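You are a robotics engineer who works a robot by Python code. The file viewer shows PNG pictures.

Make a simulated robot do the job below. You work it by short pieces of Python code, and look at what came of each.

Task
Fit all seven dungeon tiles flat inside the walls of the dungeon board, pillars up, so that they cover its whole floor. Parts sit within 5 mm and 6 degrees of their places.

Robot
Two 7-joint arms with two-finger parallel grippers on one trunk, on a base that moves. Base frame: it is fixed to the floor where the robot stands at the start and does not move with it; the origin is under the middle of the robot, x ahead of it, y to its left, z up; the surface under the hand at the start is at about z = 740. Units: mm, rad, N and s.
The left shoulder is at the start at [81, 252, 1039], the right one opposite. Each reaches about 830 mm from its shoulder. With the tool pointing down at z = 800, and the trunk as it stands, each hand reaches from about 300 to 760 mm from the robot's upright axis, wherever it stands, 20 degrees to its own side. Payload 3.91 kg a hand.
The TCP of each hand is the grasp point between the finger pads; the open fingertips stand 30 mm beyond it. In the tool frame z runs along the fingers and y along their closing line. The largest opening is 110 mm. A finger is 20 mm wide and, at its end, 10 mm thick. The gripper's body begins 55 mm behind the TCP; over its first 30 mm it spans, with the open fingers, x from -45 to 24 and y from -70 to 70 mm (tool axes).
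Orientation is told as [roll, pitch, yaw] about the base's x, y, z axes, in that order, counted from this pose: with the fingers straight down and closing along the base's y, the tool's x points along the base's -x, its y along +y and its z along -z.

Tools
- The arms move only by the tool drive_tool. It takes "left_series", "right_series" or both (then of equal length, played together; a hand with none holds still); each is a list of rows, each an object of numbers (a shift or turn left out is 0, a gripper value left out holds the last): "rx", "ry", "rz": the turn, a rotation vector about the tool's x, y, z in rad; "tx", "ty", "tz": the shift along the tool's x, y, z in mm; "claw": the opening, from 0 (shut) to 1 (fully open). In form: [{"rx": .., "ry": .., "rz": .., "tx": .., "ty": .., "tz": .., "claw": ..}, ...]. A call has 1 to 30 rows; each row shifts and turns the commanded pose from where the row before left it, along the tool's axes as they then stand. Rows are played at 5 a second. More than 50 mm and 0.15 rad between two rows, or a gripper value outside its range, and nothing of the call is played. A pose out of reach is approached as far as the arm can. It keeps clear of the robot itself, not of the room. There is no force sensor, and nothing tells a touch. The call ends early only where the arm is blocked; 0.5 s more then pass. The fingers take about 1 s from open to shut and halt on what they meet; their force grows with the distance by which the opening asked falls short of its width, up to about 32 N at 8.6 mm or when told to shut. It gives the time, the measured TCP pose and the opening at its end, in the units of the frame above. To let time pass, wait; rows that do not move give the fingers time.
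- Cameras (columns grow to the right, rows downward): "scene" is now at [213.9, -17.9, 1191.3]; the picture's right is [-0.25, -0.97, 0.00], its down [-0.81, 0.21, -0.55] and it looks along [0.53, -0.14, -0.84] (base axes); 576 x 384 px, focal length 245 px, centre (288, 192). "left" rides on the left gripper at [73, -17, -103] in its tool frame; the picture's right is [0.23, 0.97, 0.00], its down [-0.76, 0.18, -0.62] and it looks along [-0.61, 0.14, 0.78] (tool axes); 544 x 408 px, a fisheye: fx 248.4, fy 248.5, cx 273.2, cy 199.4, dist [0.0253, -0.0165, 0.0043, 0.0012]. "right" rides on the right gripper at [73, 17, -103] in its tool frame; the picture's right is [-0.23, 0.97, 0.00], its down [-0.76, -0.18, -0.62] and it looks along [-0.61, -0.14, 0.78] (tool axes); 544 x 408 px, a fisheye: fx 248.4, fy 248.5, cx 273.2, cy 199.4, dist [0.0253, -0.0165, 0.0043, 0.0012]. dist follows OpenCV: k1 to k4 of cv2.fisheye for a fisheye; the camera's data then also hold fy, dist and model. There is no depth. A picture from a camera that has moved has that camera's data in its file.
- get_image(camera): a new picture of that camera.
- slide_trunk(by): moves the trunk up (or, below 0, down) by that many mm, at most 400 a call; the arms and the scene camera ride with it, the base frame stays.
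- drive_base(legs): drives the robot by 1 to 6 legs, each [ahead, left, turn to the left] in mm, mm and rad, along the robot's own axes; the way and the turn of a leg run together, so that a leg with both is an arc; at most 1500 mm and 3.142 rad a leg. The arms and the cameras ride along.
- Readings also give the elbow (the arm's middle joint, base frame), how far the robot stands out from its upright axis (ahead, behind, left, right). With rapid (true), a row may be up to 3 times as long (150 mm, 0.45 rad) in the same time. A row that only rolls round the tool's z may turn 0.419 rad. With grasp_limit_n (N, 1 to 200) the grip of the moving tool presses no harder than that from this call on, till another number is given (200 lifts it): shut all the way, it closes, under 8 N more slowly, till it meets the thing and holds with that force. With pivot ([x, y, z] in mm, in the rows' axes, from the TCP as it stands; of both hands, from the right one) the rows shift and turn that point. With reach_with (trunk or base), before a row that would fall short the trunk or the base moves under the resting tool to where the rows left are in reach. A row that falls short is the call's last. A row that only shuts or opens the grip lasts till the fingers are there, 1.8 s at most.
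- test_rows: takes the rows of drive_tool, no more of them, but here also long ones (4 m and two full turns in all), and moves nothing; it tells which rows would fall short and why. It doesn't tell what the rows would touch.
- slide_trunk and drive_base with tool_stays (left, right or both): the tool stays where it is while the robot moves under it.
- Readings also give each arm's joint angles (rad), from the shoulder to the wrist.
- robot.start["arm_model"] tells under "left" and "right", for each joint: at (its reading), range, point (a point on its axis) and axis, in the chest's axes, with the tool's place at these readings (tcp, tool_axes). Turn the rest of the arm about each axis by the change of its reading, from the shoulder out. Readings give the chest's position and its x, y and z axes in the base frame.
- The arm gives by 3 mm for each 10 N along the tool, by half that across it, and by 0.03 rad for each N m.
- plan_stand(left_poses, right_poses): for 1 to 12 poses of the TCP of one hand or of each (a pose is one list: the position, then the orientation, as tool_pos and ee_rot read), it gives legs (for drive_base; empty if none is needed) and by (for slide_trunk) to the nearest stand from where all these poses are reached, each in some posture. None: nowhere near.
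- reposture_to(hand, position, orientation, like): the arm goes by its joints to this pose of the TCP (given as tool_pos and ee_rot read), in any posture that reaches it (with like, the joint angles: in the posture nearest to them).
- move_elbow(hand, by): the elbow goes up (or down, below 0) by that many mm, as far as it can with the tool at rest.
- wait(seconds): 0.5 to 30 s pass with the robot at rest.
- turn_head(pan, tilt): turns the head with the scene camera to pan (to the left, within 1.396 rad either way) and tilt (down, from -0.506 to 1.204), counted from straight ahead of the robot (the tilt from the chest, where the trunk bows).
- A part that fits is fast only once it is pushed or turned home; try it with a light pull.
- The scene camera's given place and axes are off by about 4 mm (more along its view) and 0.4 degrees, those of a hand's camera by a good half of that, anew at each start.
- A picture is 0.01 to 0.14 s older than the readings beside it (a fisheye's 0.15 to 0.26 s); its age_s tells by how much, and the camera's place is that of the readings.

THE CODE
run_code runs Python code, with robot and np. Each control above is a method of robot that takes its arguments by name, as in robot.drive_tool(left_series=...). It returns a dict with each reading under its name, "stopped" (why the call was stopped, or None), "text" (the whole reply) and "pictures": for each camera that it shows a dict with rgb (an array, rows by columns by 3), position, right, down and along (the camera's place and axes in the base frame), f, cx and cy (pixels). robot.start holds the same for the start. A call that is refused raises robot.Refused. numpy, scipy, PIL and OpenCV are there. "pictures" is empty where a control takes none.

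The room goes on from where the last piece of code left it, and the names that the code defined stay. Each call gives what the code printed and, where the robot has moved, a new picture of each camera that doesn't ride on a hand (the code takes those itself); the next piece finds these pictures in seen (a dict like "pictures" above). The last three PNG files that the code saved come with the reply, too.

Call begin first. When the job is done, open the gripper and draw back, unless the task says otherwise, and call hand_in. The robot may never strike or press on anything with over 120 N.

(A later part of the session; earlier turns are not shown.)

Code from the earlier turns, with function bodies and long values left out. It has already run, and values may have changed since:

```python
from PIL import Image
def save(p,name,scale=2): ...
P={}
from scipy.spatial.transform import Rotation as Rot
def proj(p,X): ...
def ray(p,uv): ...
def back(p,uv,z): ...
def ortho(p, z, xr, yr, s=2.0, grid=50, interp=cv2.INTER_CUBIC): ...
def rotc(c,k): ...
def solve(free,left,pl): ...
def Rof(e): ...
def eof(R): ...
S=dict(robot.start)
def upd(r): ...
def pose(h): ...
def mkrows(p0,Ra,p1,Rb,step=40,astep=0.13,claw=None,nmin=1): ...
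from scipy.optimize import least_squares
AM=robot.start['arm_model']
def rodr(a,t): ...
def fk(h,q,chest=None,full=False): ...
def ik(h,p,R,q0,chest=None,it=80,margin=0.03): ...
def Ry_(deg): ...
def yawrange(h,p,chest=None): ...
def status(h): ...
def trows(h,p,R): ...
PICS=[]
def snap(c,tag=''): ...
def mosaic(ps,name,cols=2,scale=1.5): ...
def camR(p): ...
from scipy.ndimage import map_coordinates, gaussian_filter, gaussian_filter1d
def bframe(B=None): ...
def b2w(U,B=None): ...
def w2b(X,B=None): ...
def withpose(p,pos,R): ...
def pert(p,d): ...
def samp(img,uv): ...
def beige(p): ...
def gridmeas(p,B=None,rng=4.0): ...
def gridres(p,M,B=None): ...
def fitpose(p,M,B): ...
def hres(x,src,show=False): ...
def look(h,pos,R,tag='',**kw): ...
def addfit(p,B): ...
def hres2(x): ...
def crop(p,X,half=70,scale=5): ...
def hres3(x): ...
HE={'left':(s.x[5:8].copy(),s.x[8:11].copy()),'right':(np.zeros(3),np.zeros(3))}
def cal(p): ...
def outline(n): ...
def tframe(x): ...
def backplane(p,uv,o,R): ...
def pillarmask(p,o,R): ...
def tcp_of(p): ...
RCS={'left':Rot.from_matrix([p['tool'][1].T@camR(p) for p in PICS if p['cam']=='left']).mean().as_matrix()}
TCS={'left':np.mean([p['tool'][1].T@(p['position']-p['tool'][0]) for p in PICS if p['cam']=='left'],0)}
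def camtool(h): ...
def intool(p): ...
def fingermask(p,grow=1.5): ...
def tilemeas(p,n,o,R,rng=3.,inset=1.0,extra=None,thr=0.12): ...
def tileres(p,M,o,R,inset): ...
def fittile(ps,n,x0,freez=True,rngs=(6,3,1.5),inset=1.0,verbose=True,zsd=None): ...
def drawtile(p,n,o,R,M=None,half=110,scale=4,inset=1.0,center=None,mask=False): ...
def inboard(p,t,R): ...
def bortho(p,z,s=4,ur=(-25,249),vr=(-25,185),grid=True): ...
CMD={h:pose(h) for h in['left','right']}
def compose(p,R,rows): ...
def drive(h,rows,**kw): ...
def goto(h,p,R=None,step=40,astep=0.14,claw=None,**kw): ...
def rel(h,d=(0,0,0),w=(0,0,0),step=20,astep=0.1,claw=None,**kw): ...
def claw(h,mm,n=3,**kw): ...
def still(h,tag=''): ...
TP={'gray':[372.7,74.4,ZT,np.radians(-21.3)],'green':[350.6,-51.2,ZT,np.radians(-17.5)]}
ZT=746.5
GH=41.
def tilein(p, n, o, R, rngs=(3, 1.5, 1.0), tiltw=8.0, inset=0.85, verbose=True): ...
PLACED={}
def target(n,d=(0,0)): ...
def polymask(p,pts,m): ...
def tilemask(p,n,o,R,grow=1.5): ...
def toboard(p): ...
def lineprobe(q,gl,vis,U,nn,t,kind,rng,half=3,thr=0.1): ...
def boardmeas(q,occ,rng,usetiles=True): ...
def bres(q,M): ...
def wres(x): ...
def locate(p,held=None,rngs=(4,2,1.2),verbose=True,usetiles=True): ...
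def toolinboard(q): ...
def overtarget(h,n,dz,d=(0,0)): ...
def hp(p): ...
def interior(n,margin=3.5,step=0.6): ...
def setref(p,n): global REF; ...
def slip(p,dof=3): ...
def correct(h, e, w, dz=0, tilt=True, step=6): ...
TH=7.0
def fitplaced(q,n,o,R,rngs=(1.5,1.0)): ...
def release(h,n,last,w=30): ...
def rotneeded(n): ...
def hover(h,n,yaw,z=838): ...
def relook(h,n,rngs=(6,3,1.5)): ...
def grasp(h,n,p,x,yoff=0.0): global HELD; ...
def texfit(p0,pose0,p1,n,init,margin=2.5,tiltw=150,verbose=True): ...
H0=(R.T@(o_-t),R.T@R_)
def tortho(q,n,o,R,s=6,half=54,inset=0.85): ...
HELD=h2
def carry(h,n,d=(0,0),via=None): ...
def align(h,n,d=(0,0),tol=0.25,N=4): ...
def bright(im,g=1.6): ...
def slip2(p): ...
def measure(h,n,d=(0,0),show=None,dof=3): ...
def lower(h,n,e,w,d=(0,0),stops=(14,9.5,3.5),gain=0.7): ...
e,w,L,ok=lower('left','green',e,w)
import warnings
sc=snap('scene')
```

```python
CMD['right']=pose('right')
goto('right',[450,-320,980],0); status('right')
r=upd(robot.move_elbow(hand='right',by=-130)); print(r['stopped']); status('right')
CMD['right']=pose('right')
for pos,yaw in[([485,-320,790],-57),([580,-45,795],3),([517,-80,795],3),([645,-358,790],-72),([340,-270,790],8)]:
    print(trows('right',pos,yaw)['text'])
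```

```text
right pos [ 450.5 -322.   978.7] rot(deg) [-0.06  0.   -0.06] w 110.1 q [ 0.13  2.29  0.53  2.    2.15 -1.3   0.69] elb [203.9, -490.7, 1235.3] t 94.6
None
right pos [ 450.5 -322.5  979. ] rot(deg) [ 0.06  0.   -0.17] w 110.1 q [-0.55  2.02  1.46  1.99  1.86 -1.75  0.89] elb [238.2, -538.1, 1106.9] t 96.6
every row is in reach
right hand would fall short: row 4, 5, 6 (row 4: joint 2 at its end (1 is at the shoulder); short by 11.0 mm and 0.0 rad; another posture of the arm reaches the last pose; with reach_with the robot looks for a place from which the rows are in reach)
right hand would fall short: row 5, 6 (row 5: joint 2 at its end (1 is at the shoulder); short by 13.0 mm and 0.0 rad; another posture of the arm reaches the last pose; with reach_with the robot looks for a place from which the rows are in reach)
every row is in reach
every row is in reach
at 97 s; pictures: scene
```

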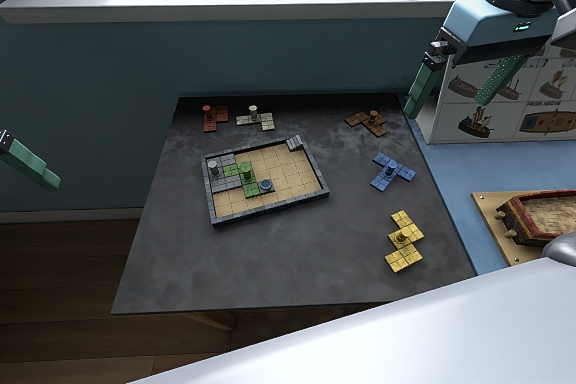

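```python
q0=np.array(S['right_joint angles'])
for tp in([450,-322,980.],[430,-350,1000.],[400,-400,1000.]):
    q1,ok=ik('right',np.array(tp),Ry_(0),[2.5,1.1,-1.65,1.99,1.8,-1.75,0.9]); print(tp,ok,q1)
    for s_ in np.linspace(0,1,9):
        P_,R_,pts,_=fk('right',q0+(q1-q0)*s_,full=True); print('   ',P_,np.degrees(eof(R_)),pts[3],pts[5])
```

```text
[450, -322, 980.0] True [ 2.54  1.12 -1.61  1.99  1.85 -1.77  0.9 ]
    [ 450.59 -322.24  979.04] [ 0.05 -0.02 -0.01] [ 239.16 -538.47 1106.47] [ 450.51 -322.38 1169.03]
    [ 433.45 -389.68  995.7 ] [ -3.09  -1.98 -10.19] [ 184.23 -557.33 1126.5 ] [ 428.81 -378.43 1185.3 ]
    [ 409.41 -439.75  995.07] [ -0.94  -2.27 -18.94] [ 135.98 -572.4  1115.87] [ 403.29 -434.33 1184.89]
    [ 392.87 -461.84  977.58] [  4.26  -0.5  -23.89] [ 108.64 -582.09 1084.03] [ 385.63 -474.06 1167.04]
    [ 393.05 -453.58  954.79] [ 10.04   2.09 -23.73] [ 109.43 -585.29 1046.5 ] [ 385.98 -486.65 1141.75]
    [ 407.7  -421.23  940.53] [ 14.13   3.73 -18.94] [ 136.17 -581.68 1020.23] [ 403.98 -468.95 1124.39]
    [ 426.84 -377.86  941.52] [ 14.42   3.55 -11.61] [ 177.96 -571.8  1018.34] [ 428.47 -426.5  1125.17]
    [ 441.77 -339.76  955.93] [ 9.64  2.04 -4.44] [ 218.62 -556.9  1046.15] [ 445.96 -371.98 1143.13]
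    [ 450. -322.  980.] [ 0. -0.  0.] [ 241.64 -538.65 1099.82] [ 449.99 -321.98 1169.99]
[430, -350, 1000.0] True [ 2.59  1.2  -1.59  2.01  1.88 -1.85  0.85]
    [ 450.59 -322.24  979.04] [ 0.05 -0.02 -0.01] [ 239.16 -538.47 1106.47] [ 450.51 -322.38 1169.03]
    [ 432.65 -387.27  999.51] [-3.72 -2.01 -9.25] [ 185.81 -555.86 1129.57] [ 428.06 -374.03 1188.98]
    [ 407.3  -437.16 1003.91] [ -2.31  -2.55 -17.41] [ 137.24 -570.33 1123.  ] [ 401.52 -427.3  1193.56]
    [ 387.83 -462.1   991.71] [  2.28  -1.21 -22.22] [ 107.23 -580.41 1095.14] [ 381.26 -467.57 1181.51]
    [ 383.61 -459.69  972.83] [  7.69   1.   -22.36] [ 103.15 -585.07 1060.22] [ 376.98 -484.44 1161.09]
    [ 393.86 -435.09  960.18] [ 11.7    2.51 -18.12] [ 123.69 -583.91 1034.1 ] [ 389.62 -474.22 1146.05]
    [ 410.07 -399.43  961.18] [ 12.33   2.52 -11.31] [ 159.27 -577.3  1029.42] [ 410.1  -440.8  1146.61]
    [ 423.51 -366.7   975.56] [ 8.37  1.43 -4.44] [ 195.09 -566.25 1051.71] [ 426.03 -394.62 1163.47]
    [ 429.96 -349.98 1000.  ] [ 0. -0.  0.] [ 215.63 -552.14 1097.94] [ 429.95 -349.98 1189.99]
[400, -400, 1000.0] True [ 2.62  1.36 -1.59  2.05  1.87 -1.91  0.74]
    [ 450.59 -322.24  979.04] [ 0.05 -0.02 -0.01] [ 239.16 -538.47 1106.47] [ 450.51 -322.38 1169.03]
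    [ 432.87 -383.3  1002.62] [-5.07 -2.07 -7.38] [ 189.57 -552.97 1134.49] [ 428.22 -365.77 1191.74]
    [ 406.54 -433.87 1012.88] [ -5.39  -3.03 -14.42] [ 140.89 -565.99 1135.49] [ 401.29 -414.07 1201.77]
    [ 382.43 -464.93 1007.26] [ -2.35  -2.45 -19.1 ] [ 105.51 -576.3  1115.26] [ 377.32 -454.91 1196.92]
    [ 370.11 -473.33  992.09] [  2.09  -0.88 -20.06] [  91.11 -582.97 1084.83] [ 364.98 -478.83 1181.93]
    [ 371.75 -462.06  978.13] [  5.95   0.5  -17.14] [  98.51 -585.53 1057.34] [ 367.54 -481.35 1167.1 ]
    [ 382.21 -439.06  973.81] [  7.48   0.93 -11.5 ] [ 121.59 -584.09 1044.2 ] [ 380.28 -463.9  1162.16]
    [ 393.64 -414.9   981.68] [ 5.53  0.54 -5.08] [ 149.23 -579.27 1051.77] [ 393.79 -433.3  1170.78]
    [ 400. -400. 1000.] [ 0. -0. -0.] [ 168.71 -572.06 1079.62] [ 399.99 -399.99 1189.99]
at 97 s; pictures: none, as the robot has not moved
```

```python
r=upd(robot.reposture_to(hand='right',position=[440,-310,980],orientation=[0,0,0],like=[2.45,1.08,-1.6,2.0,1.8,-1.75,0.92])); print(r['stopped']); status('right')
CMD['right']=pose('right')
for pos,yaw in[([485,-320,790],-57),([580,-45,795],3),([517,-80,795],3),([645,-358,790],-72),([340,-270,790],8)]:
    print(trows('right',pos,yaw)['text'])
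```

```text
None
right pos [ 440.1 -309.5  980.3] rot(deg) [ 0.06  0.11 -0.17] w 110.1 q [ 2.28  1.11 -1.38  2.05  1.78 -1.82  0.98] elb [249.5, -541.9, 1087.9] t 103.5
every row is in reach
every row is in reach
every row is in reach
every row is in reach
every row is in reach
at 104 s; pictures: scene
```

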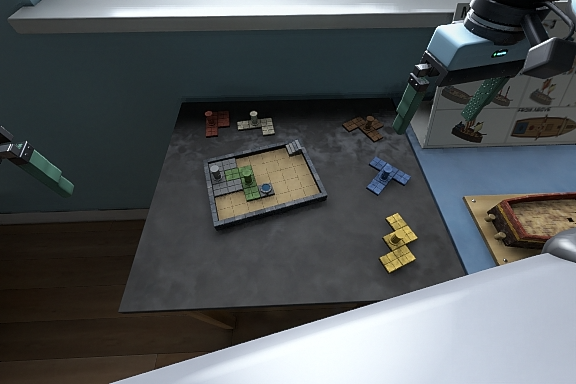

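```python
print(S['chest position'],S['trunk travel left (down, up)'])
RV=[]
goto('right',[520,-110,900],0)
for pos,yaw in [([540,-100,862],0),([550,-70,862],60),([540,-80,862],110),([530,-110,862],-45),([550,-110,862],-85),([500,-120,900],0)]:
    goto('right',pos,yaw); p=still('right','cal'); status('right'); RV.append(PICS[-1])
mosaic(RV,'a.png',2,1.3)
```

```text
[60.4, -1.2, 1067.3] [-300.0, 214.0]
right pos [ 539.6 -100.7  860.9] rot(deg) [ 0.   -0.06  0.34] w 110.1 q [ 2.13  0.45 -1.51  1.62  1.55 -1.62  1.17] elb [391.3, -372.8, 1036.2] t 106.9
right pos [550.2 -70.8 860.6] rot(deg) [-0.17 -0.17 60.05] w 110.1 q [ 2.14  0.36 -1.51  1.53  1.55 -1.62  0.12] elb [404.2, -341.3, 1035.4] t 109.6
right pos [540.  -79.5 861.8] rot(deg) [ -0.23   0.   110.07] w 110.1 q [ 2.15  0.4  -1.53  1.59  1.56 -1.61 -0.73] elb [398.1, -355.2, 1038.7] t 111.9
right pos [ 530.  -109.8  863.6] rot(deg) [ -0.06  -0.17 -44.98] w 110.1 q [ 2.13  0.49 -1.5   1.68  1.55 -1.63  1.98] elb [387.0, -383.5, 1035.9] t 116.8
right pos [ 549.6 -108.6  862.1] rot(deg) [ -0.06  -0.11 -84.97] w 110.1 q [ 2.13  0.46 -1.51  1.59  1.55 -1.62  2.61] elb [394.1, -369.8, 1037.1] t 118.6
right pos [ 500.6 -120.   899.9] rot(deg) [ 0.23 -0.29  0.23] w 110.1 q [ 2.18  0.56 -1.46  1.82  1.62 -1.69  1.26] elb [378.2, -403.7, 1052.4] t 121.7
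at 122 s; pictures: scene, a.png
```

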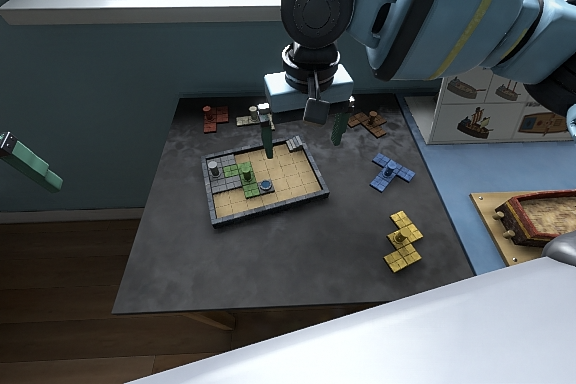

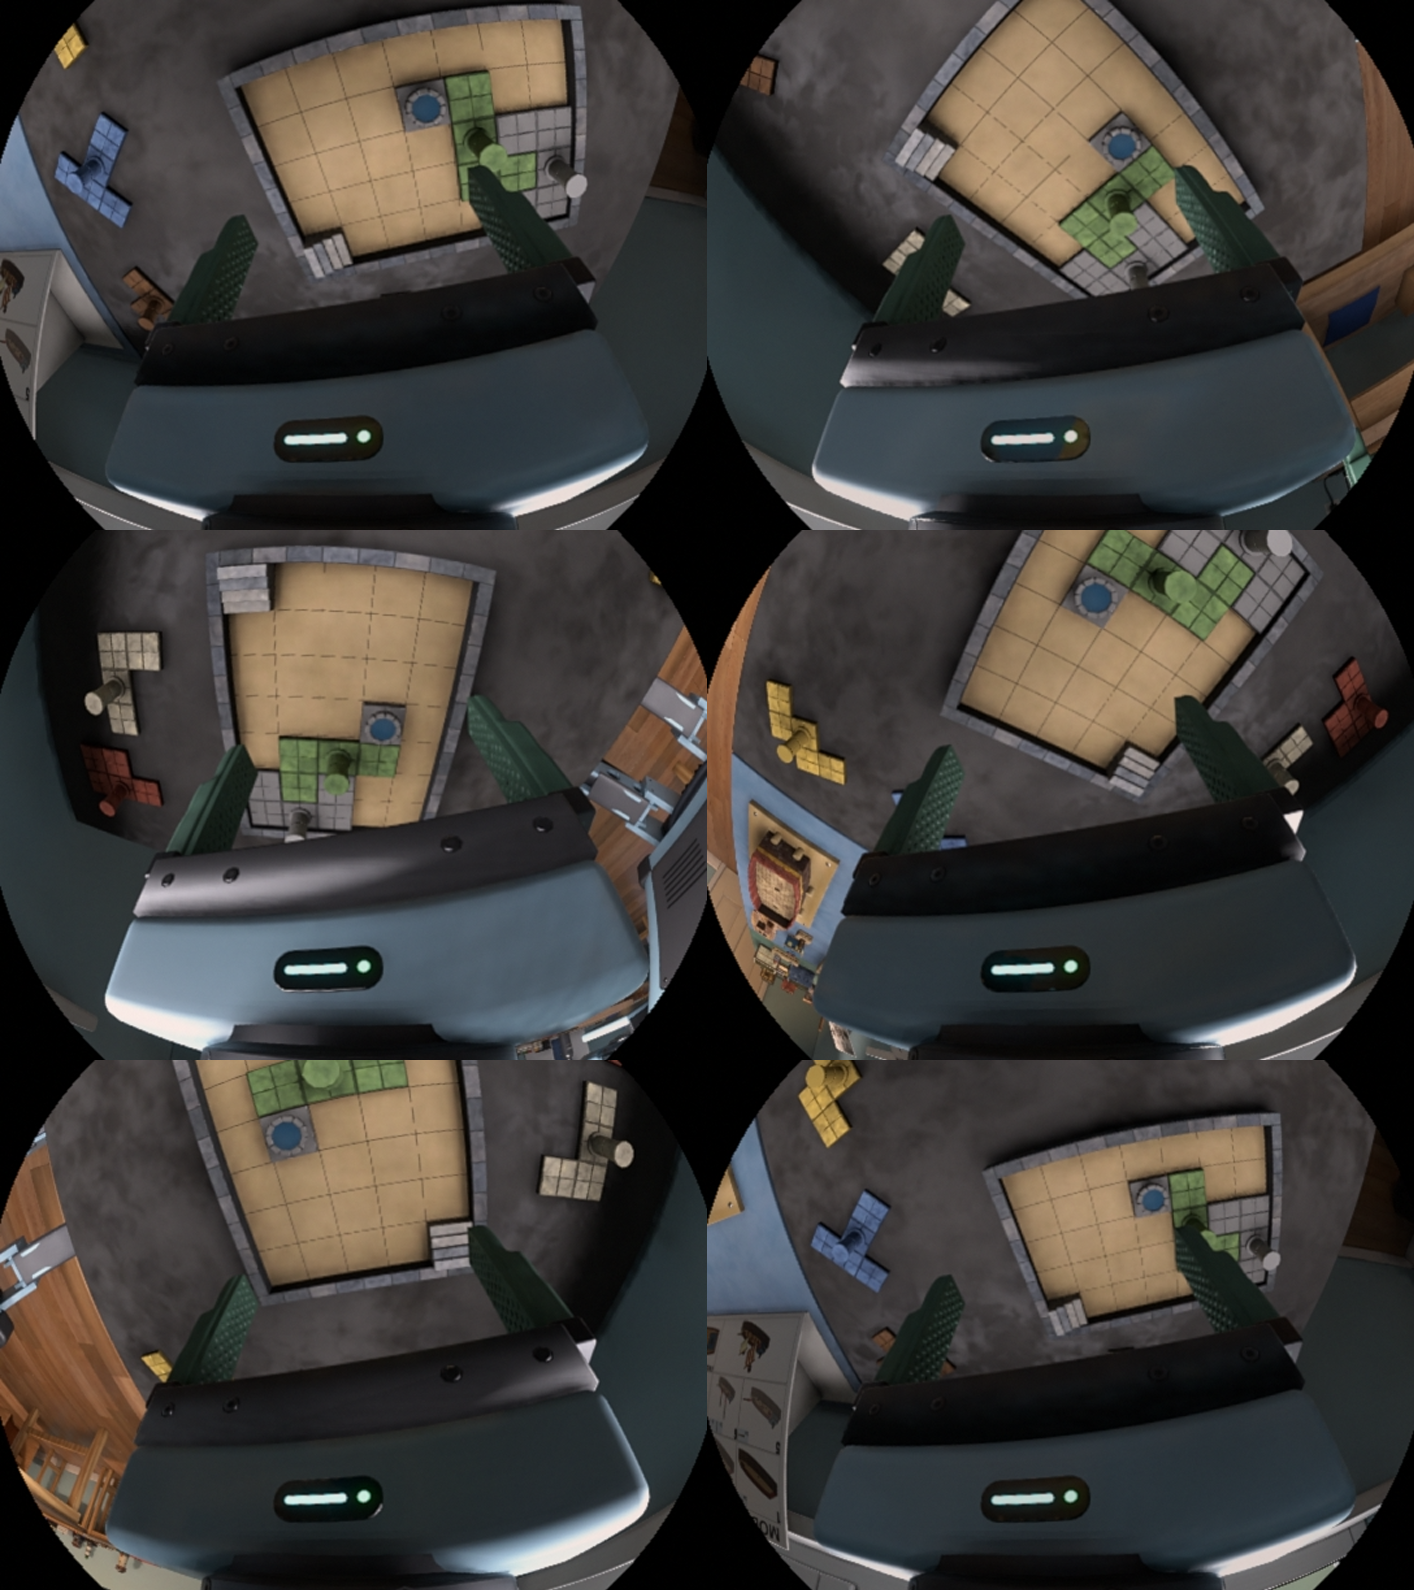

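```python
def beige(p):
    f=gaussian_filter(p['rgb'].astype(float),(1,1,0)); 
    return ((f[...,0]>1.12*f[...,2])&(f[...,1]>1.06*f[...,2])&(f[...,0]>55)&(f[...,0]>0.98*f[...,1])&(f[...,1]>0.72*f[...,0])&(f[...,2]>0.42*f[...,0])).astype(float)
RCS['right']=Rot.from_matrix([p['tool'][1].T@camR(p) for p in RV]).mean().as_matrix()
print(RCS['right'].T,np.mean([p['tool'][1].T@(p['position']-p['tool'][0]) for p in RV],0))
Mi=np.diag([1,-1,1.]); Rm=Mi@RCS['left']@np.diag([-1,1,1.]); print(np.degrees(Rot.from_matrix(Rm.T@RCS['right']).as_rotvec()))
TCS['right']=np.array([72.9,17.1,-103.0])
for it in range(2):
    RQ=[locate(cal(p),rngs=(7,4,2,1.2))[0] for p in RV]
    o,Rb=bframe()
    def f(x,show=False):
        out=[]
        for p,q in zip(RV,RQ):
            R=camR(p); e=b2w(q['position'])+x[6:9]-(p['position']+R@x[:3]); w=Rot.from_matrix(Rb@camR(q)@(R@Rot.from_rotvec(x[3:6]).as_matrix()).T).as_rotvec()
            if show: print(e,np.degrees(w))
            out+=list(e/0.5)+list(w/0.0015)
        return np.r_[out,x[6:9]/[1,1,0.3]]
    s=least_squares(f,np.zeros(9)); print(s.x[:3],np.degrees(s.x[3:6]),s.x[6:]); HE['right']=(s.x[:3].copy(),s.x[3:6].copy())
f(s.x,True)
for q in RQ:
    for n in PLACED: fitplaced(q,n,*PLACED[n])
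p=cal(RV[0]); im=p['rgb'].copy(); im[fingermask(p,0)>0]//=2; save({'rgb':im},'a.png')
```

```text
[[-0.23  0.97  0.  ]
 [-0.76 -0.18 -0.62]
 [-0.61 -0.14  0.78]] [  73.04   17.48 -103.1 ]
[-0.02  0.01  0.03]
  loc [ 0.66 -3.16  3.43] [ 0.4  -0.04  0.1 ] {'g': 62, 'wi': 31, 'wo': 36, 't': 6} mad 0.06
  loc [ 3.05 -0.37  2.9 ] [-0.13  0.26  0.1 ] {'g': 52, 'wi': 22, 'wo': 37, 't': 9} mad 0.05
  loc [2.38 0.56 3.18] [-0.37  0.23  0.29] {'g': 52, 'wi': 27, 'wo': 40, 't': 8} mad 0.08
  loc [-0.98 -2.    2.59] [ 0.55 -0.21  0.11] {'g': 53, 'wi': 17, 'wo': 34, 't': 5} mad 0.05
  loc [-1.44 -0.47  2.31] [ 0.27 -0.35  0.17] {'g': 56, 'wi': 38, 'wo': 34, 't': 1} mad 0.07
  loc [-0.52 -2.8   2.38] [0.36 0.07 0.33] {'g': 63, 'wi': 30, 'wo': 39, 't': 5} mad 0.08
[-0.81  0.02 -3.57] [-0.3   0.32  0.02] [ 0.19  0.39 -0.  ]
  loc [ 0.45 -0.76  0.65] [ 0.03 -0.22 -0.08] {'g': 62, 'wi': 31, 'wo': 35, 't': 7} mad 0.06
  loc [0.91 0.69 0.11] [-0.17 -0.14 -0.08] {'g': 52, 'wi': 22, 'wo': 36, 't': 9} mad 0.04
  loc [ 0.11 -0.39  0.41] [-0.09 -0.08  0.1 ] {'g': 51, 'wi': 26, 'wo': 39, 't': 8} mad 0.08
  loc [ 0.56 -0.26 -0.22] [ 0.18 -0.08 -0.07] {'g': 53, 'wi': 17, 'wo': 34, 't': 5} mad 0.04
  loc [ 0.85 -0.17 -0.49] [ 0.09 -0.01 -0.01] {'g': 56, 'wi': 38, 'wo': 34, 't': 1} mad 0.06
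  loc [-0.71 -0.44 -0.42] [ 0.   -0.1   0.14] {'g': 60, 'wi': 30, 'wo': 39, 't': 5} mad 0.07
[-0.85  0.04 -3.55] [-0.3   0.32  0.02] [ 0.21  0.34 -0.  ]
[-0.55 -0.11  0.65] [-0.22 -0.04 -0.08]
[ 0.89 -0.53  0.1 ] [-0.15  0.16 -0.08]
[-0.22  0.17  0.4 ] [-0.08  0.09  0.1 ]
[-0.01 -0.19 -0.23] [-0.08 -0.19 -0.07]
[ 0.12 -0.49 -0.49] [-0.01 -0.09 -0.01]
[-0.29  1.06 -0.42] [-0.11 -0.01  0.14]
  gray lies off by [-0.75 -0.01  0.  ] -0.01 deg n 33
  green lies off by [-0.21  0.1   0.  ] -0.24 deg n 24
  gray lies off by [-0.97  0.29  0.  ] 0.18 deg n 37
  green lies off by [-0.17 -0.17  0.  ] -0.44 deg n 35
  gray lies off by [-0.74  0.33  0.  ] 0.25 deg n 30
  green lies off by [ 0.17 -0.13 -0.  ] -0.64 deg n 39
  gray lies off by [-0.54  0.12  0.  ] 0.41 deg n 30
  green lies off by [-0.2  -0.01  0.  ] -0.12 deg n 37
  gray lies off by [-0.07  0.36  0.  ] 0.10 deg n 0
  green lies off by [ 0.09 -0.17 -0.  ] 0.05 deg n 22
  gray lies off by [-0.87 -0.27  0.  ] 0.33 deg n 26
  green lies off by [-0.16  0.06  0.  ] -1.29 deg n 17
at 122 s; pictures: a.png
```

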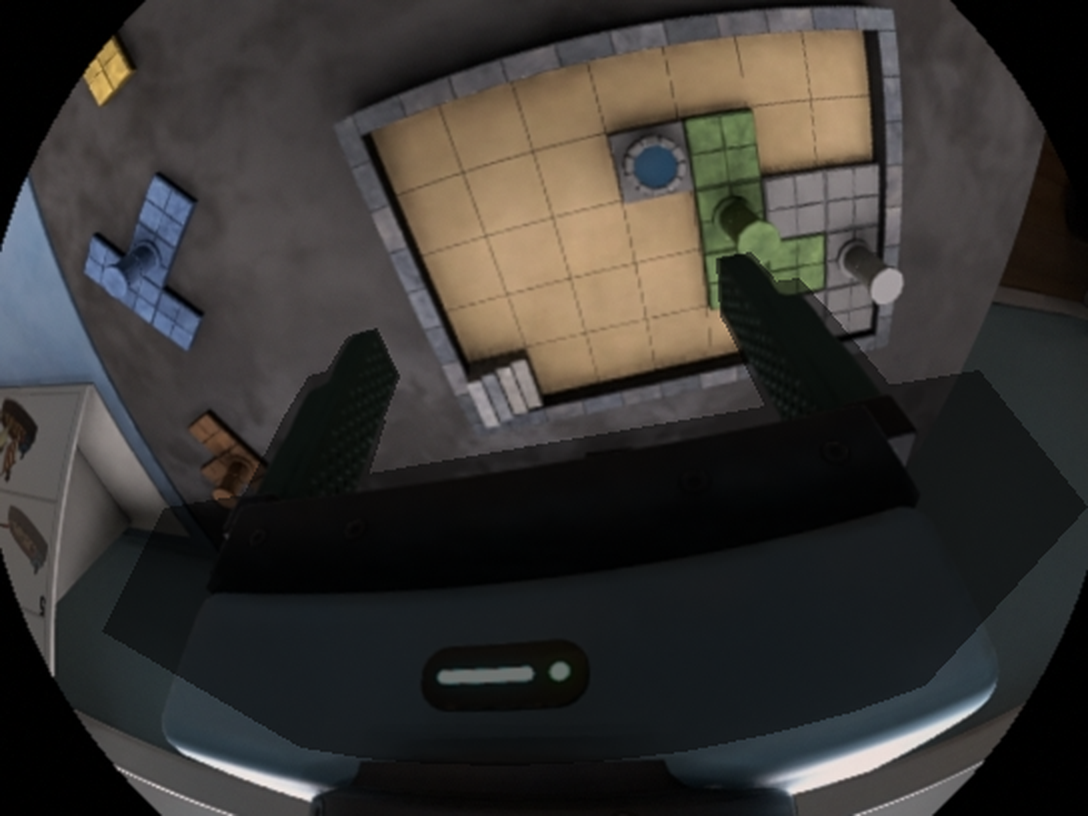

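```python
for n,g,ps in[('blue',[485,-320,ZT,np.radians(33)],[RV[0],RV[5]]),('yellow',[340,-272,ZT,np.radians(8)],[RV[3]]),('white',[742,-68,ZT,np.radians(-4)],[RV[2],RV[4]]),('red',[772,44,ZT,np.radians(-3)],[RV[2],RV[3]])]:
    x,Ms=fittile([cal(p) for p in ps],n,g,freez=False,inset=0.85); TP[n]=x[:4].copy()
TP['brown']=np.array([645,-355,ZT,np.radians(18)])
print({n:round(rotneeded(n),1) for n in TP})
p,x=hover('right','blue',3-rotneeded('blue'))
```

```text
blue xyz [ 483.55 -320.18  746.5 ] yaw 33.61 inset 0.85 n [6, 51] mad 0.23
yellow xyz [ 337.1  -268.61  746.5 ] yaw 9.92 inset 0.63 n [53] mad 0.24
white xyz [741.93 -64.2  746.49] yaw -3.98 inset 1.14 n [45, 43] mad 0.30
red xyz [771.98  50.09 746.49] yaw -5.60 inset 1.02 n [36, 33] mad 0.37
{'gray': np.float64(-65.6), 'green': np.float64(110.2), 'blue': np.float64(59.4), 'yellow': np.float64(-6.9), 'white': np.float64(-83.0), 'red': np.float64(98.6), 'brown': np.float64(75.0)}
right pos [ 481.8 -320.8  838.4] rot(deg) [  0.     0.11 -56.38] w 50.6 q [ 2.09  1.09 -1.52  1.95  1.54 -1.57  1.84] elb [263.3, -535.1, 1028.5] t 124.9
blue xyz [ 483.46 -319.41  743.75] yaw 33.91 inset 0.89 n [40] mad 0.11
  tcp [ 483.36 -320.3   837.03] pillar in tool [ 0.73  0.57 93.28]
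at 125 s; pictures: scene, a.png
```

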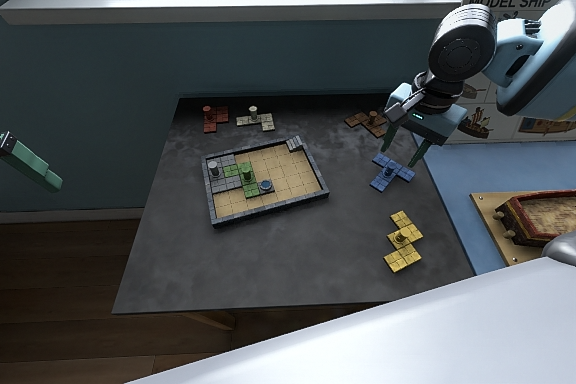

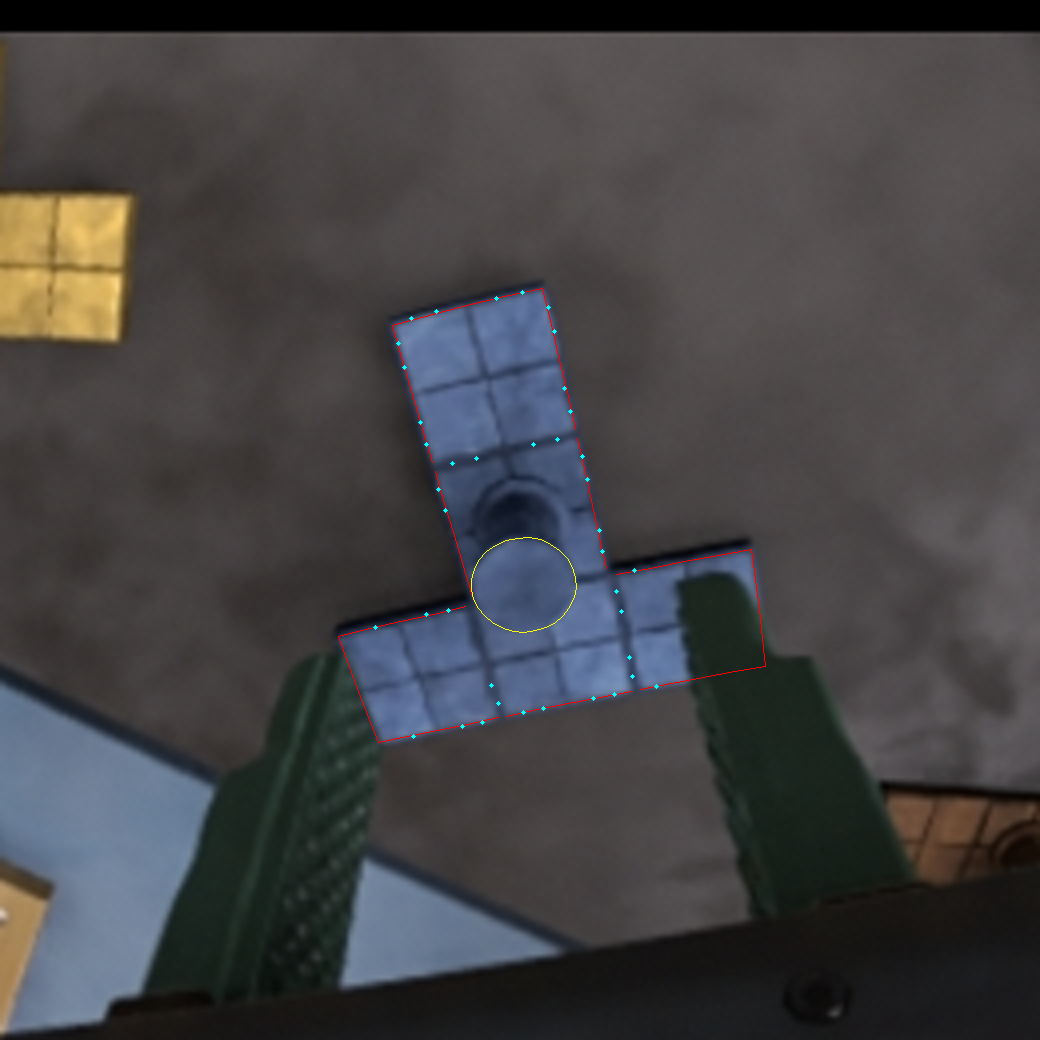

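```python
def grasp(h,n,p,x,yoff=0.0,wide=95):
    global HELD,PRE,H0,POST
    t,R=tcp_of(p); TP[n]=np.r_[x[:2],ZT,x[3]]
    rel(h,[x[0]-t[0],x[1]-t[1],0],claw=wide/110); rel(h,[0,0,ZT+GH-t[2]],step=15)
    for i in range(4):
        p=still(h); x,Ms=fittile([p],n,TP[n],freez=True,inset=0.85,rngs=(4,2,1)); t,R=tcp_of(p); d=R.T@(x[:3]-t); print('  pillar in tool',d)
        assert len(Ms[0])>15 and np.hypot(*d[:2])<6
        if (np.hypot(d[0]/2,d[1]-yoff)<0.7 and abs(d[2]-GH)<1.5) or i==3: break
        rel(h,0.7*R@[d[0],d[1]-yoff,np.clip(d[2]-GH,-2,2)])
    o_,R_=tframe(x[:4]); H0=(R.T@(o_-t),R.T@R_); PRE=p
    claw(h,26,3); claw(h,0,2,grasp_limit_n=25); print('  width',S[h+'_width'])
    assert 15<S[h+'_width']<22
    p=still(h); oo,RR,M=tilein(p,n,*H0,tiltw=30); h1=texfit(PRE,H0,p,n,(oo,RR))
    rel(h,[0,0,20],step=10)
    p=still(h); oo,RR,M=tilein(p,n,*h1,tiltw=30); HELD=texfit(PRE,H0,p,n,h1); POST=p; setref(p,n)
    rel(h,[0,0,50],step=20); status(h)
    mosaic([bright(tortho(intool(PRE),n,*H0)),bright(tortho(intool(p),n,*HELD))],'a.png',2,1)
grasp('right','blue',p,x)
```

```text
blue xyz [ 483.01 -319.23  746.99] yaw 33.84 inset 1.04 n [46] mad 0.08
  pillar in tool [-0.31 -0.25 42.37]
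  width 18.0
blue in tool [-0.25 -0.07 42.64] turn from init [-0.04 -0.03  0.28] normal [ -0.04   0.07 -57.3 ] inset 1.03 n 25 mad 0.09
  tex [-0.25  0.07 42.69] turn [-0.05 -0.15  0.06] normal [  0.08   0.06 -57.3 ] cc 0.96 5056
blue in tool [-0.7  -0.18 43.72] turn from init [ 0.02 -0.22  0.07] normal [  0.3    0.08 -57.3 ] inset 0.84 n 27 mad 0.12
  tex [-0.24  0.1  42.67] turn [-0.07 -0.05  0.04] normal [ -0.02   0.04 -57.3 ] cc 0.96 5092
right pos [ 483.1 -319.3  859.2] rot(deg) [  0.11  -0.06 -56.26] w 18.0 q [ 2.14  1.09 -1.51  1.95  1.58 -1.61  1.85] elb [262.3, -534.6, 1035.3] t 132.9
at 133 s; pictures: scene, a.png
```

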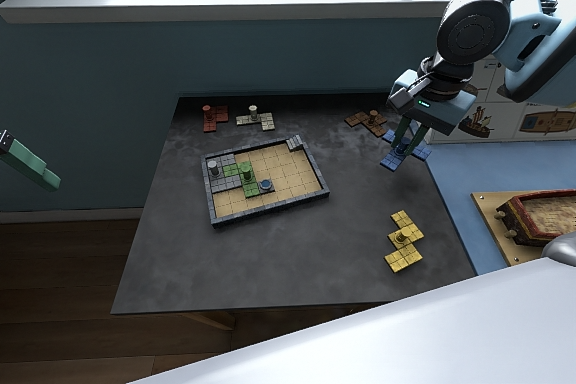

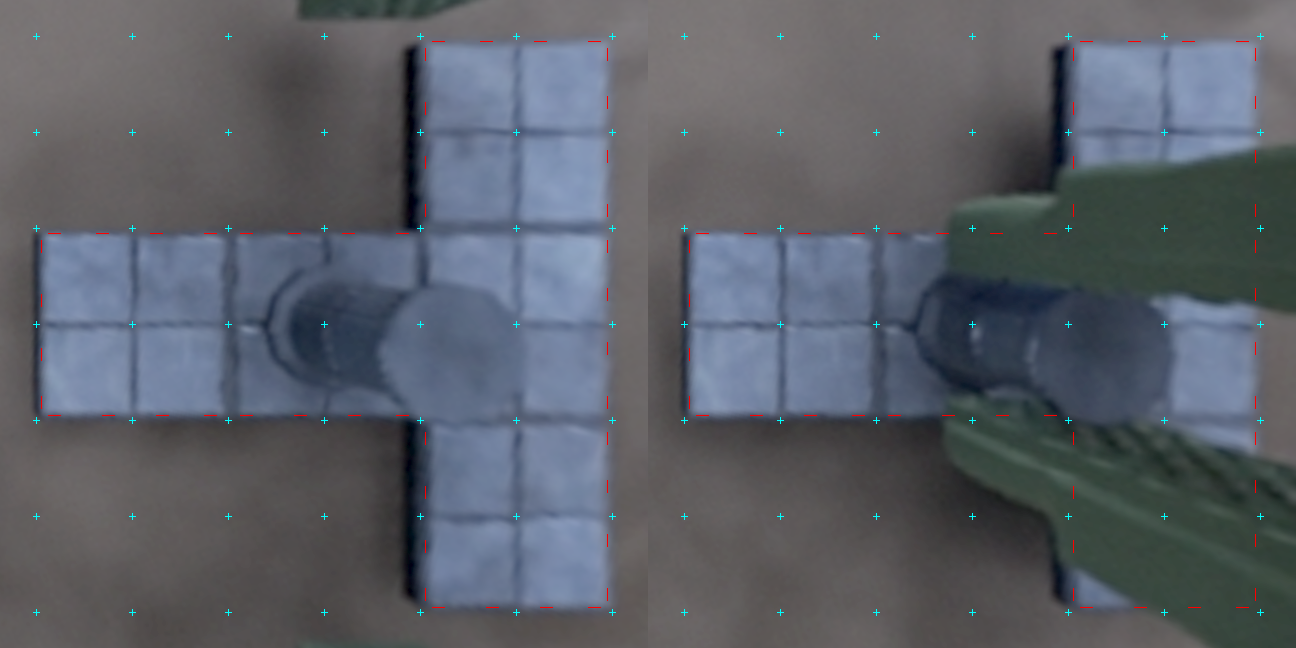

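```python
e,w,L=carry('right','blue')
```

```text
goal [579.21 -45.73 859.14] [ 0.04 -0.02  2.87]
  loc [ 1.06 -0.4  -0.28] [-0.05 -0.08 -0.11] {'g': 44, 'wi': 26, 'wo': 29, 't': 11} mad 0.06
  blue: to go [ -0.03   1.19 -62.57] turn [0.29 0.12 0.26] | slip [-0.03 -0.3 ] (-0.11 deg) cc 0.88
  loc [-0.07 -0.52  1.21] [ 0.11 -0.03  0.14] {'g': 41, 'wi': 26, 'wo': 26, 't': 10} mad 0.07
  blue: to go [ -0.78  -0.24 -16.95] turn [-0.33 -0.21 -0.22] | slip [ 0.06 -0.34] (-0.06 deg) cc 0.87
  loc [ 1.14  0.28 -0.56] [ 0.04  0.12 -0.07] {'g': 41, 'wi': 26, 'wo': 27, 't': 10} mad 0.07
  blue: to go [  0.11  -0.72 -16.96] turn [-0.33 -0.22 -0.19] | slip [ 0.06 -0.36] (-0.06 deg) cc 0.86
  loc [ 0.34 -0.85 -0.18] [ 0.05  0.03 -0.  ] {'g': 42, 'wi': 28, 'wo': 28, 't': 10} mad 0.07
  blue: to go [  0.41   0.29 -16.56] turn [-0.26 -0.19 -0.18] | slip [ 0.06 -0.35] (-0.07 deg) cc 0.88
  loc [ 0.04 -1.45  0.13] [-0.01 -0.06  0.03] {'g': 42, 'wi': 28, 'wo': 27, 't': 10} mad 0.08
  blue: to go [ -0.66   0.58 -17.38] turn [-0.27 -0.2   0.33] | slip [ 0.07 -0.37] (-0.10 deg) cc 0.86
right pos [580.  -45.9 813.2] rot(deg) [ 0.23 -0.34  2.52] w 18.0 q [ 2.09  0.25 -1.56  1.34  1.5  -1.54  1.05] elb [409.9, -304.8, 1012.6] t 140.4
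at 140 s; pictures: scene, a.png
```

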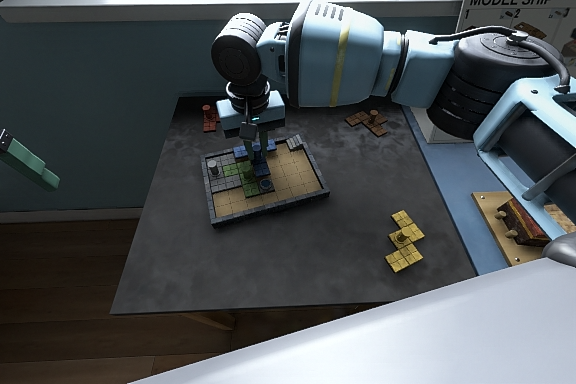

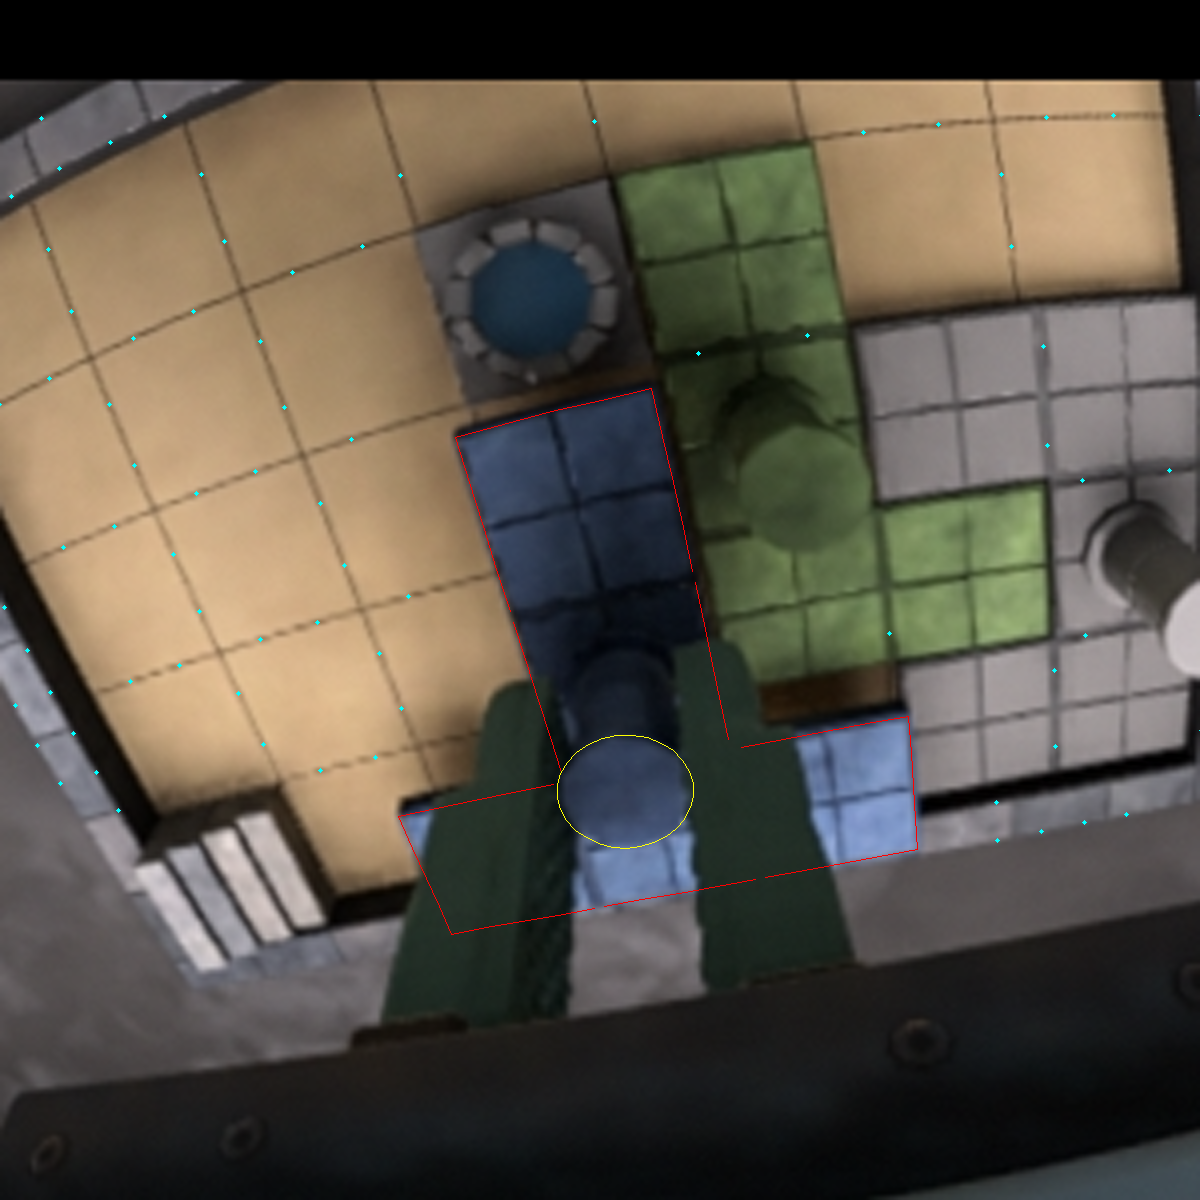

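```python
def lower(h,n,e,w,d=(0,0),gain=0.6,tol=0.6):
    for attempt in range(4):
        for z in ((15.5,13.5,11,8.7) if attempt==0 and -e[2]>14 else (11,8.7)):
            correct(h,e*gain,w*gain,dz=e[2]+z,tilt=False)
            e,w,p,q,L=measure(h,n,d,show='a.png')
            if -e[2]>z+1.5 or np.degrees(np.hypot(*w[:2]))>1.5: print('  NOT DOWN as expected'); return e,w,L,False
        if np.abs(e[:2]).max()+45*abs(w[2])<tol+0.15*attempt: break
        if attempt==3: print('  not aligned'); return e,w,L,False
        print('  again'); rel(h,[0,0,6]); correct(h,e*0,w*0,dz=-1.5); e,w,p,q,L=measure(h,n,d)
    correct(h,e*0.4,w*0.4,dz=e[2]+4,tilt=False)
    e,w,p,q,L=measure(h,n,d,show='a.png')
    if -e[2]>5.5 or np.degrees(np.hypot(*w[:2]))>1.5: print('  NOT DOWN as expected'); return e,w,L,False
    correct(h,e*0.4,w*0.4,dz=e[2]-0.6,tilt=False)
    e,w,p,q,L=measure(h,n,d,show='a.png'); status(h)
    return e,w,L,abs(e[2])<1.5
e,w,L,ok=lower('right','blue',e,w); print(ok)
```

```text
loc [-0.35  0.24 -0.31] [-0.07 -0.02  0.03] {'g': 41, 'wi': 26, 'wo': 25, 't': 10} mad 0.07
  blue: to go [  0.11  -0.67 -15.09] turn [-0.24 -0.19 -0.19] | slip [ 0.08 -0.35] (-0.05 deg) cc 0.87
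  loc [0.78 0.23 0.12] [-0.05 -0.07  0.06] {'g': 42, 'wi': 27, 'wo': 27, 't': 10} mad 0.07
  blue: to go [  0.34   0.3  -13.85] turn [-0.25 -0.21 -0.17] | slip [ 0.05 -0.35] (-0.10 deg) cc 0.87
  loc [-0.38 -0.99  0.08] [ 0.08  0.07 -0.09] {'g': 41, 'wi': 28, 'wo': 30, 't': 10} mad 0.07
  blue: to go [  0.25   0.28 -10.59] turn [-0.24 -0.24  0.34] | slip [ 0.09 -0.34] (-0.07 deg) cc 0.89
  loc [2.33 0.19 0.54] [ 0.08 -0.11 -0.01] {'g': 40, 'wi': 27, 'wo': 26, 't': 10} mad 0.09
  blue: to go [-1.07 -0.39 -8.25] turn [-0.16 -0.21 -0.16] | slip [ 0.1  -0.35] (-0.08 deg) cc 0.88
  again
  loc [ 0.97 -0.29  0.63] [0.05 0.02 0.03] {'g': 41, 'wi': 26, 'wo': 26, 't': 10} mad 0.07
  blue: to go [ -0.12  -0.69 -13.04] turn [-0.23 -0.21 -0.18] | slip [ 0.06 -0.36] (-0.10 deg) cc 0.89
  loc [ 0.97 -0.26 -0.8 ] [ 0.   -0.04  0.04] {'g': 41, 'wi': 27, 'wo': 28, 't': 10} mad 0.08
  blue: to go [  0.14  -0.05 -11.22] turn [-0.24 -0.21 -0.19] | slip [ 0.06 -0.34] (-0.13 deg) cc 0.88
  loc [ 1.48 -0.78  0.83] [ 0.03  0.01 -0.08] {'g': 40, 'wi': 28, 'wo': 28, 't': 10} mad 0.08
  blue: to go [ 0.16  0.   -8.91] turn [-0.16 -0.23  0.33] | slip [ 0.11 -0.37] (-0.05 deg) cc 0.89
  loc [ 0.8  -1.7  -0.18] [0.08 0.03 0.1 ] {'g': 39, 'wi': 28, 'wo': 28, 't': 9} mad 0.08
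  blue: to go [-0.43  0.19 -3.77] turn [-0.2  -0.22  0.33] | slip [ 0.13 -0.38] (-0.04 deg) cc 0.89
  loc [ 0.85 -0.39 -0.85] [-0.05 -0.04 -0.02] {'g': 40, 'wi': 29, 'wo': 22, 't': 9} mad 0.07
  blue: to go [-0.36  0.22 -0.52] turn [-0.11 -0.13 -0.22] | slip [ 0.1  -0.48] (-0.14 deg) cc 0.86
right pos [578.7 -44.9 796.8] rot(deg) [ 0.23 -0.11  3.15] w 18.0 q [ 2.06  0.25 -1.56  1.33  1.48 -1.53  1.03] elb [408.6, -305.1, 1002.5] t 150.0
True
at 150 s; pictures: scene, a.png
```

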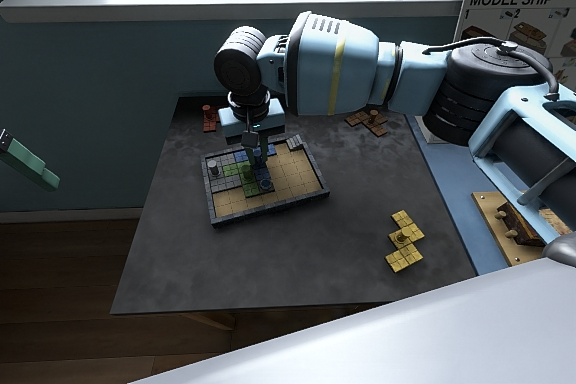

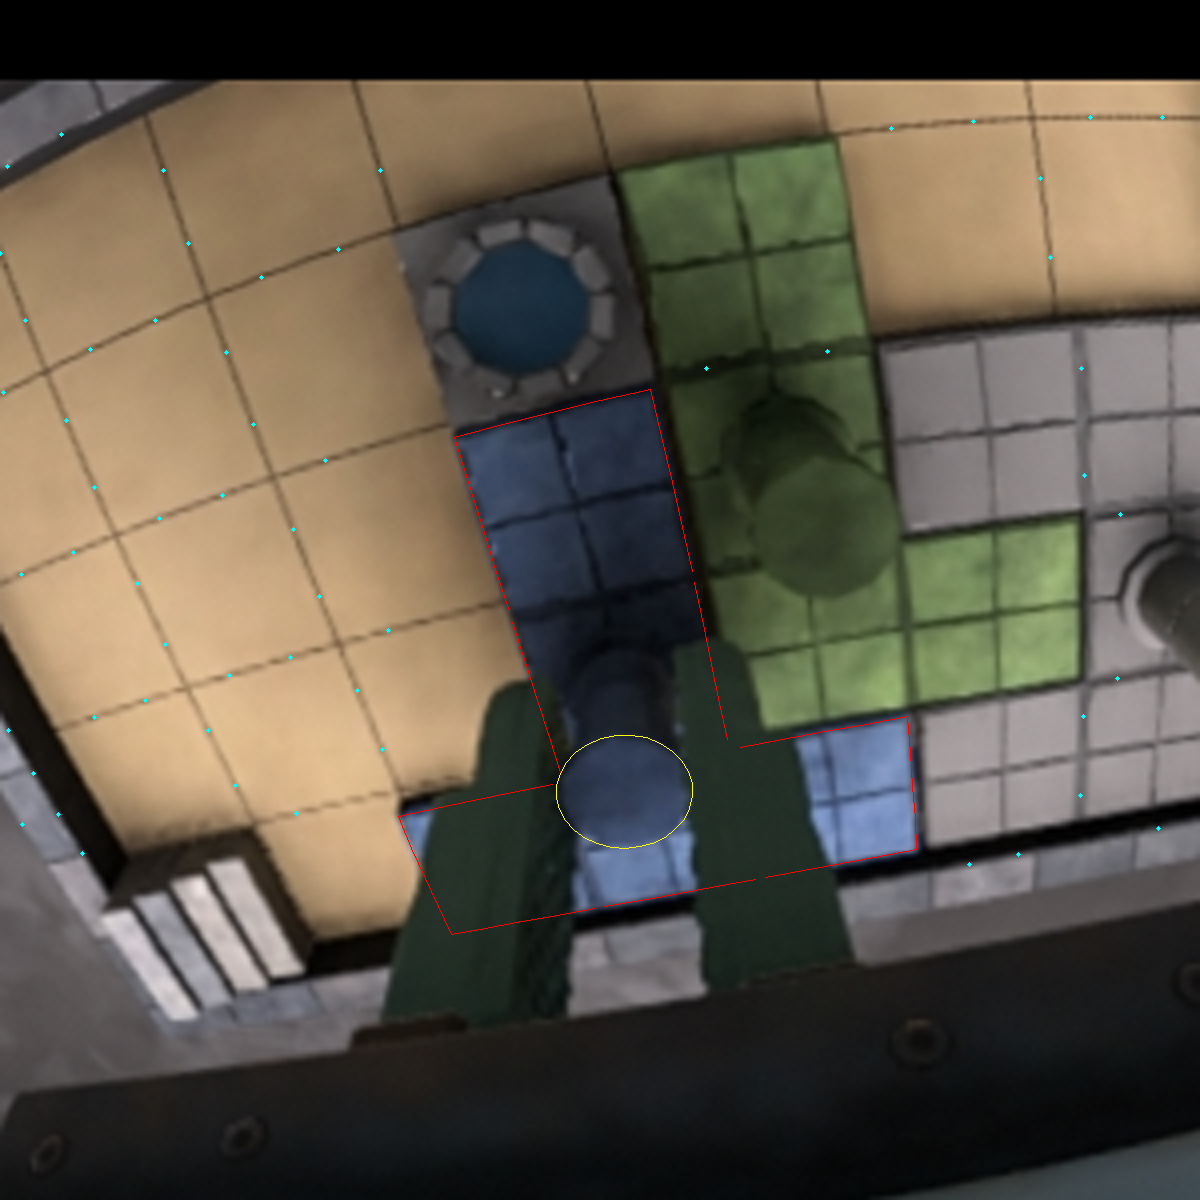

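```python
q=release('right','blue',L); status('right')
Image.fromarray(bright(bortho(q,TH),1.3)).save('b.png')
x,Ms=fittile([cal(P['right']|{'cam':'right','w':110.})],'brown',TP['brown'],freez=False,inset=0.85); TP['brown']=x[:4].copy()
print(rotneeded('brown'))
pr=cal(P['right']|{'cam':'right','w':110.}); sc=snap('scene')
def tri(obs):
    A=np.zeros((3,3));b_=np.zeros(3)
    for p_,uv in obs:
        d=ray(p_,np.array(uv,float)); Mx=np.eye(3)-np.outer(d,d); A+=Mx; b_+=Mx@p_['position']
    return np.linalg.solve(A,b_)
print('poster near foot',back(pr,np.array([247.5,146.]),740),back(P['scene'],np.array([430.5,143.]),740))
print('poster edge', back(pr,np.array([244.,235.]),np.array([800,900,1000.]))  if False else [back(pr,np.array([244.,235.]),z) for z in(800,900,1000.)], [back(P['scene'],np.array([461.,0.]),z) for z in(900,1000,1100.)])
```

```text
loc [-0.16 -0.62  0.38] [-0.03 -0.05 -0.03] {'g': 45, 'wi': 33, 'wo': 29, 't': 0} mad 0.05
  blue lies off by [ 0.34  0.56 -0.  ] 0.23 deg n 36
right pos [579.3 -45.7 857.8] rot(deg) [ 0.23 -0.11  3.15] w 60.0 q [ 2.14  0.25 -1.51  1.34  1.54 -1.62  1.04] elb [410.9, -304.9, 1034.1] t 155.2
brown xyz [ 647.73 -355.67  746.5 ] yaw 16.93 inset 0.84 n [33] mad 0.11
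76.04369009206891
poster near foot [ 550.18 -464.14  740.  ] [ 552.82 -479.15  740.  ]
poster edge [array([ 699.7 , -511.17,  800.  ]), array([ 598.83, -470.59,  900.  ]), array([ 497.96, -430.02, 1000.  ])] [array([ 919.8 , -723.78,  900.  ]), array([ 677.47, -481.46, 1000.  ]), array([ 435.15, -239.14, 1100.  ])]
at 155 s; pictures: scene, a.png, b.png
```

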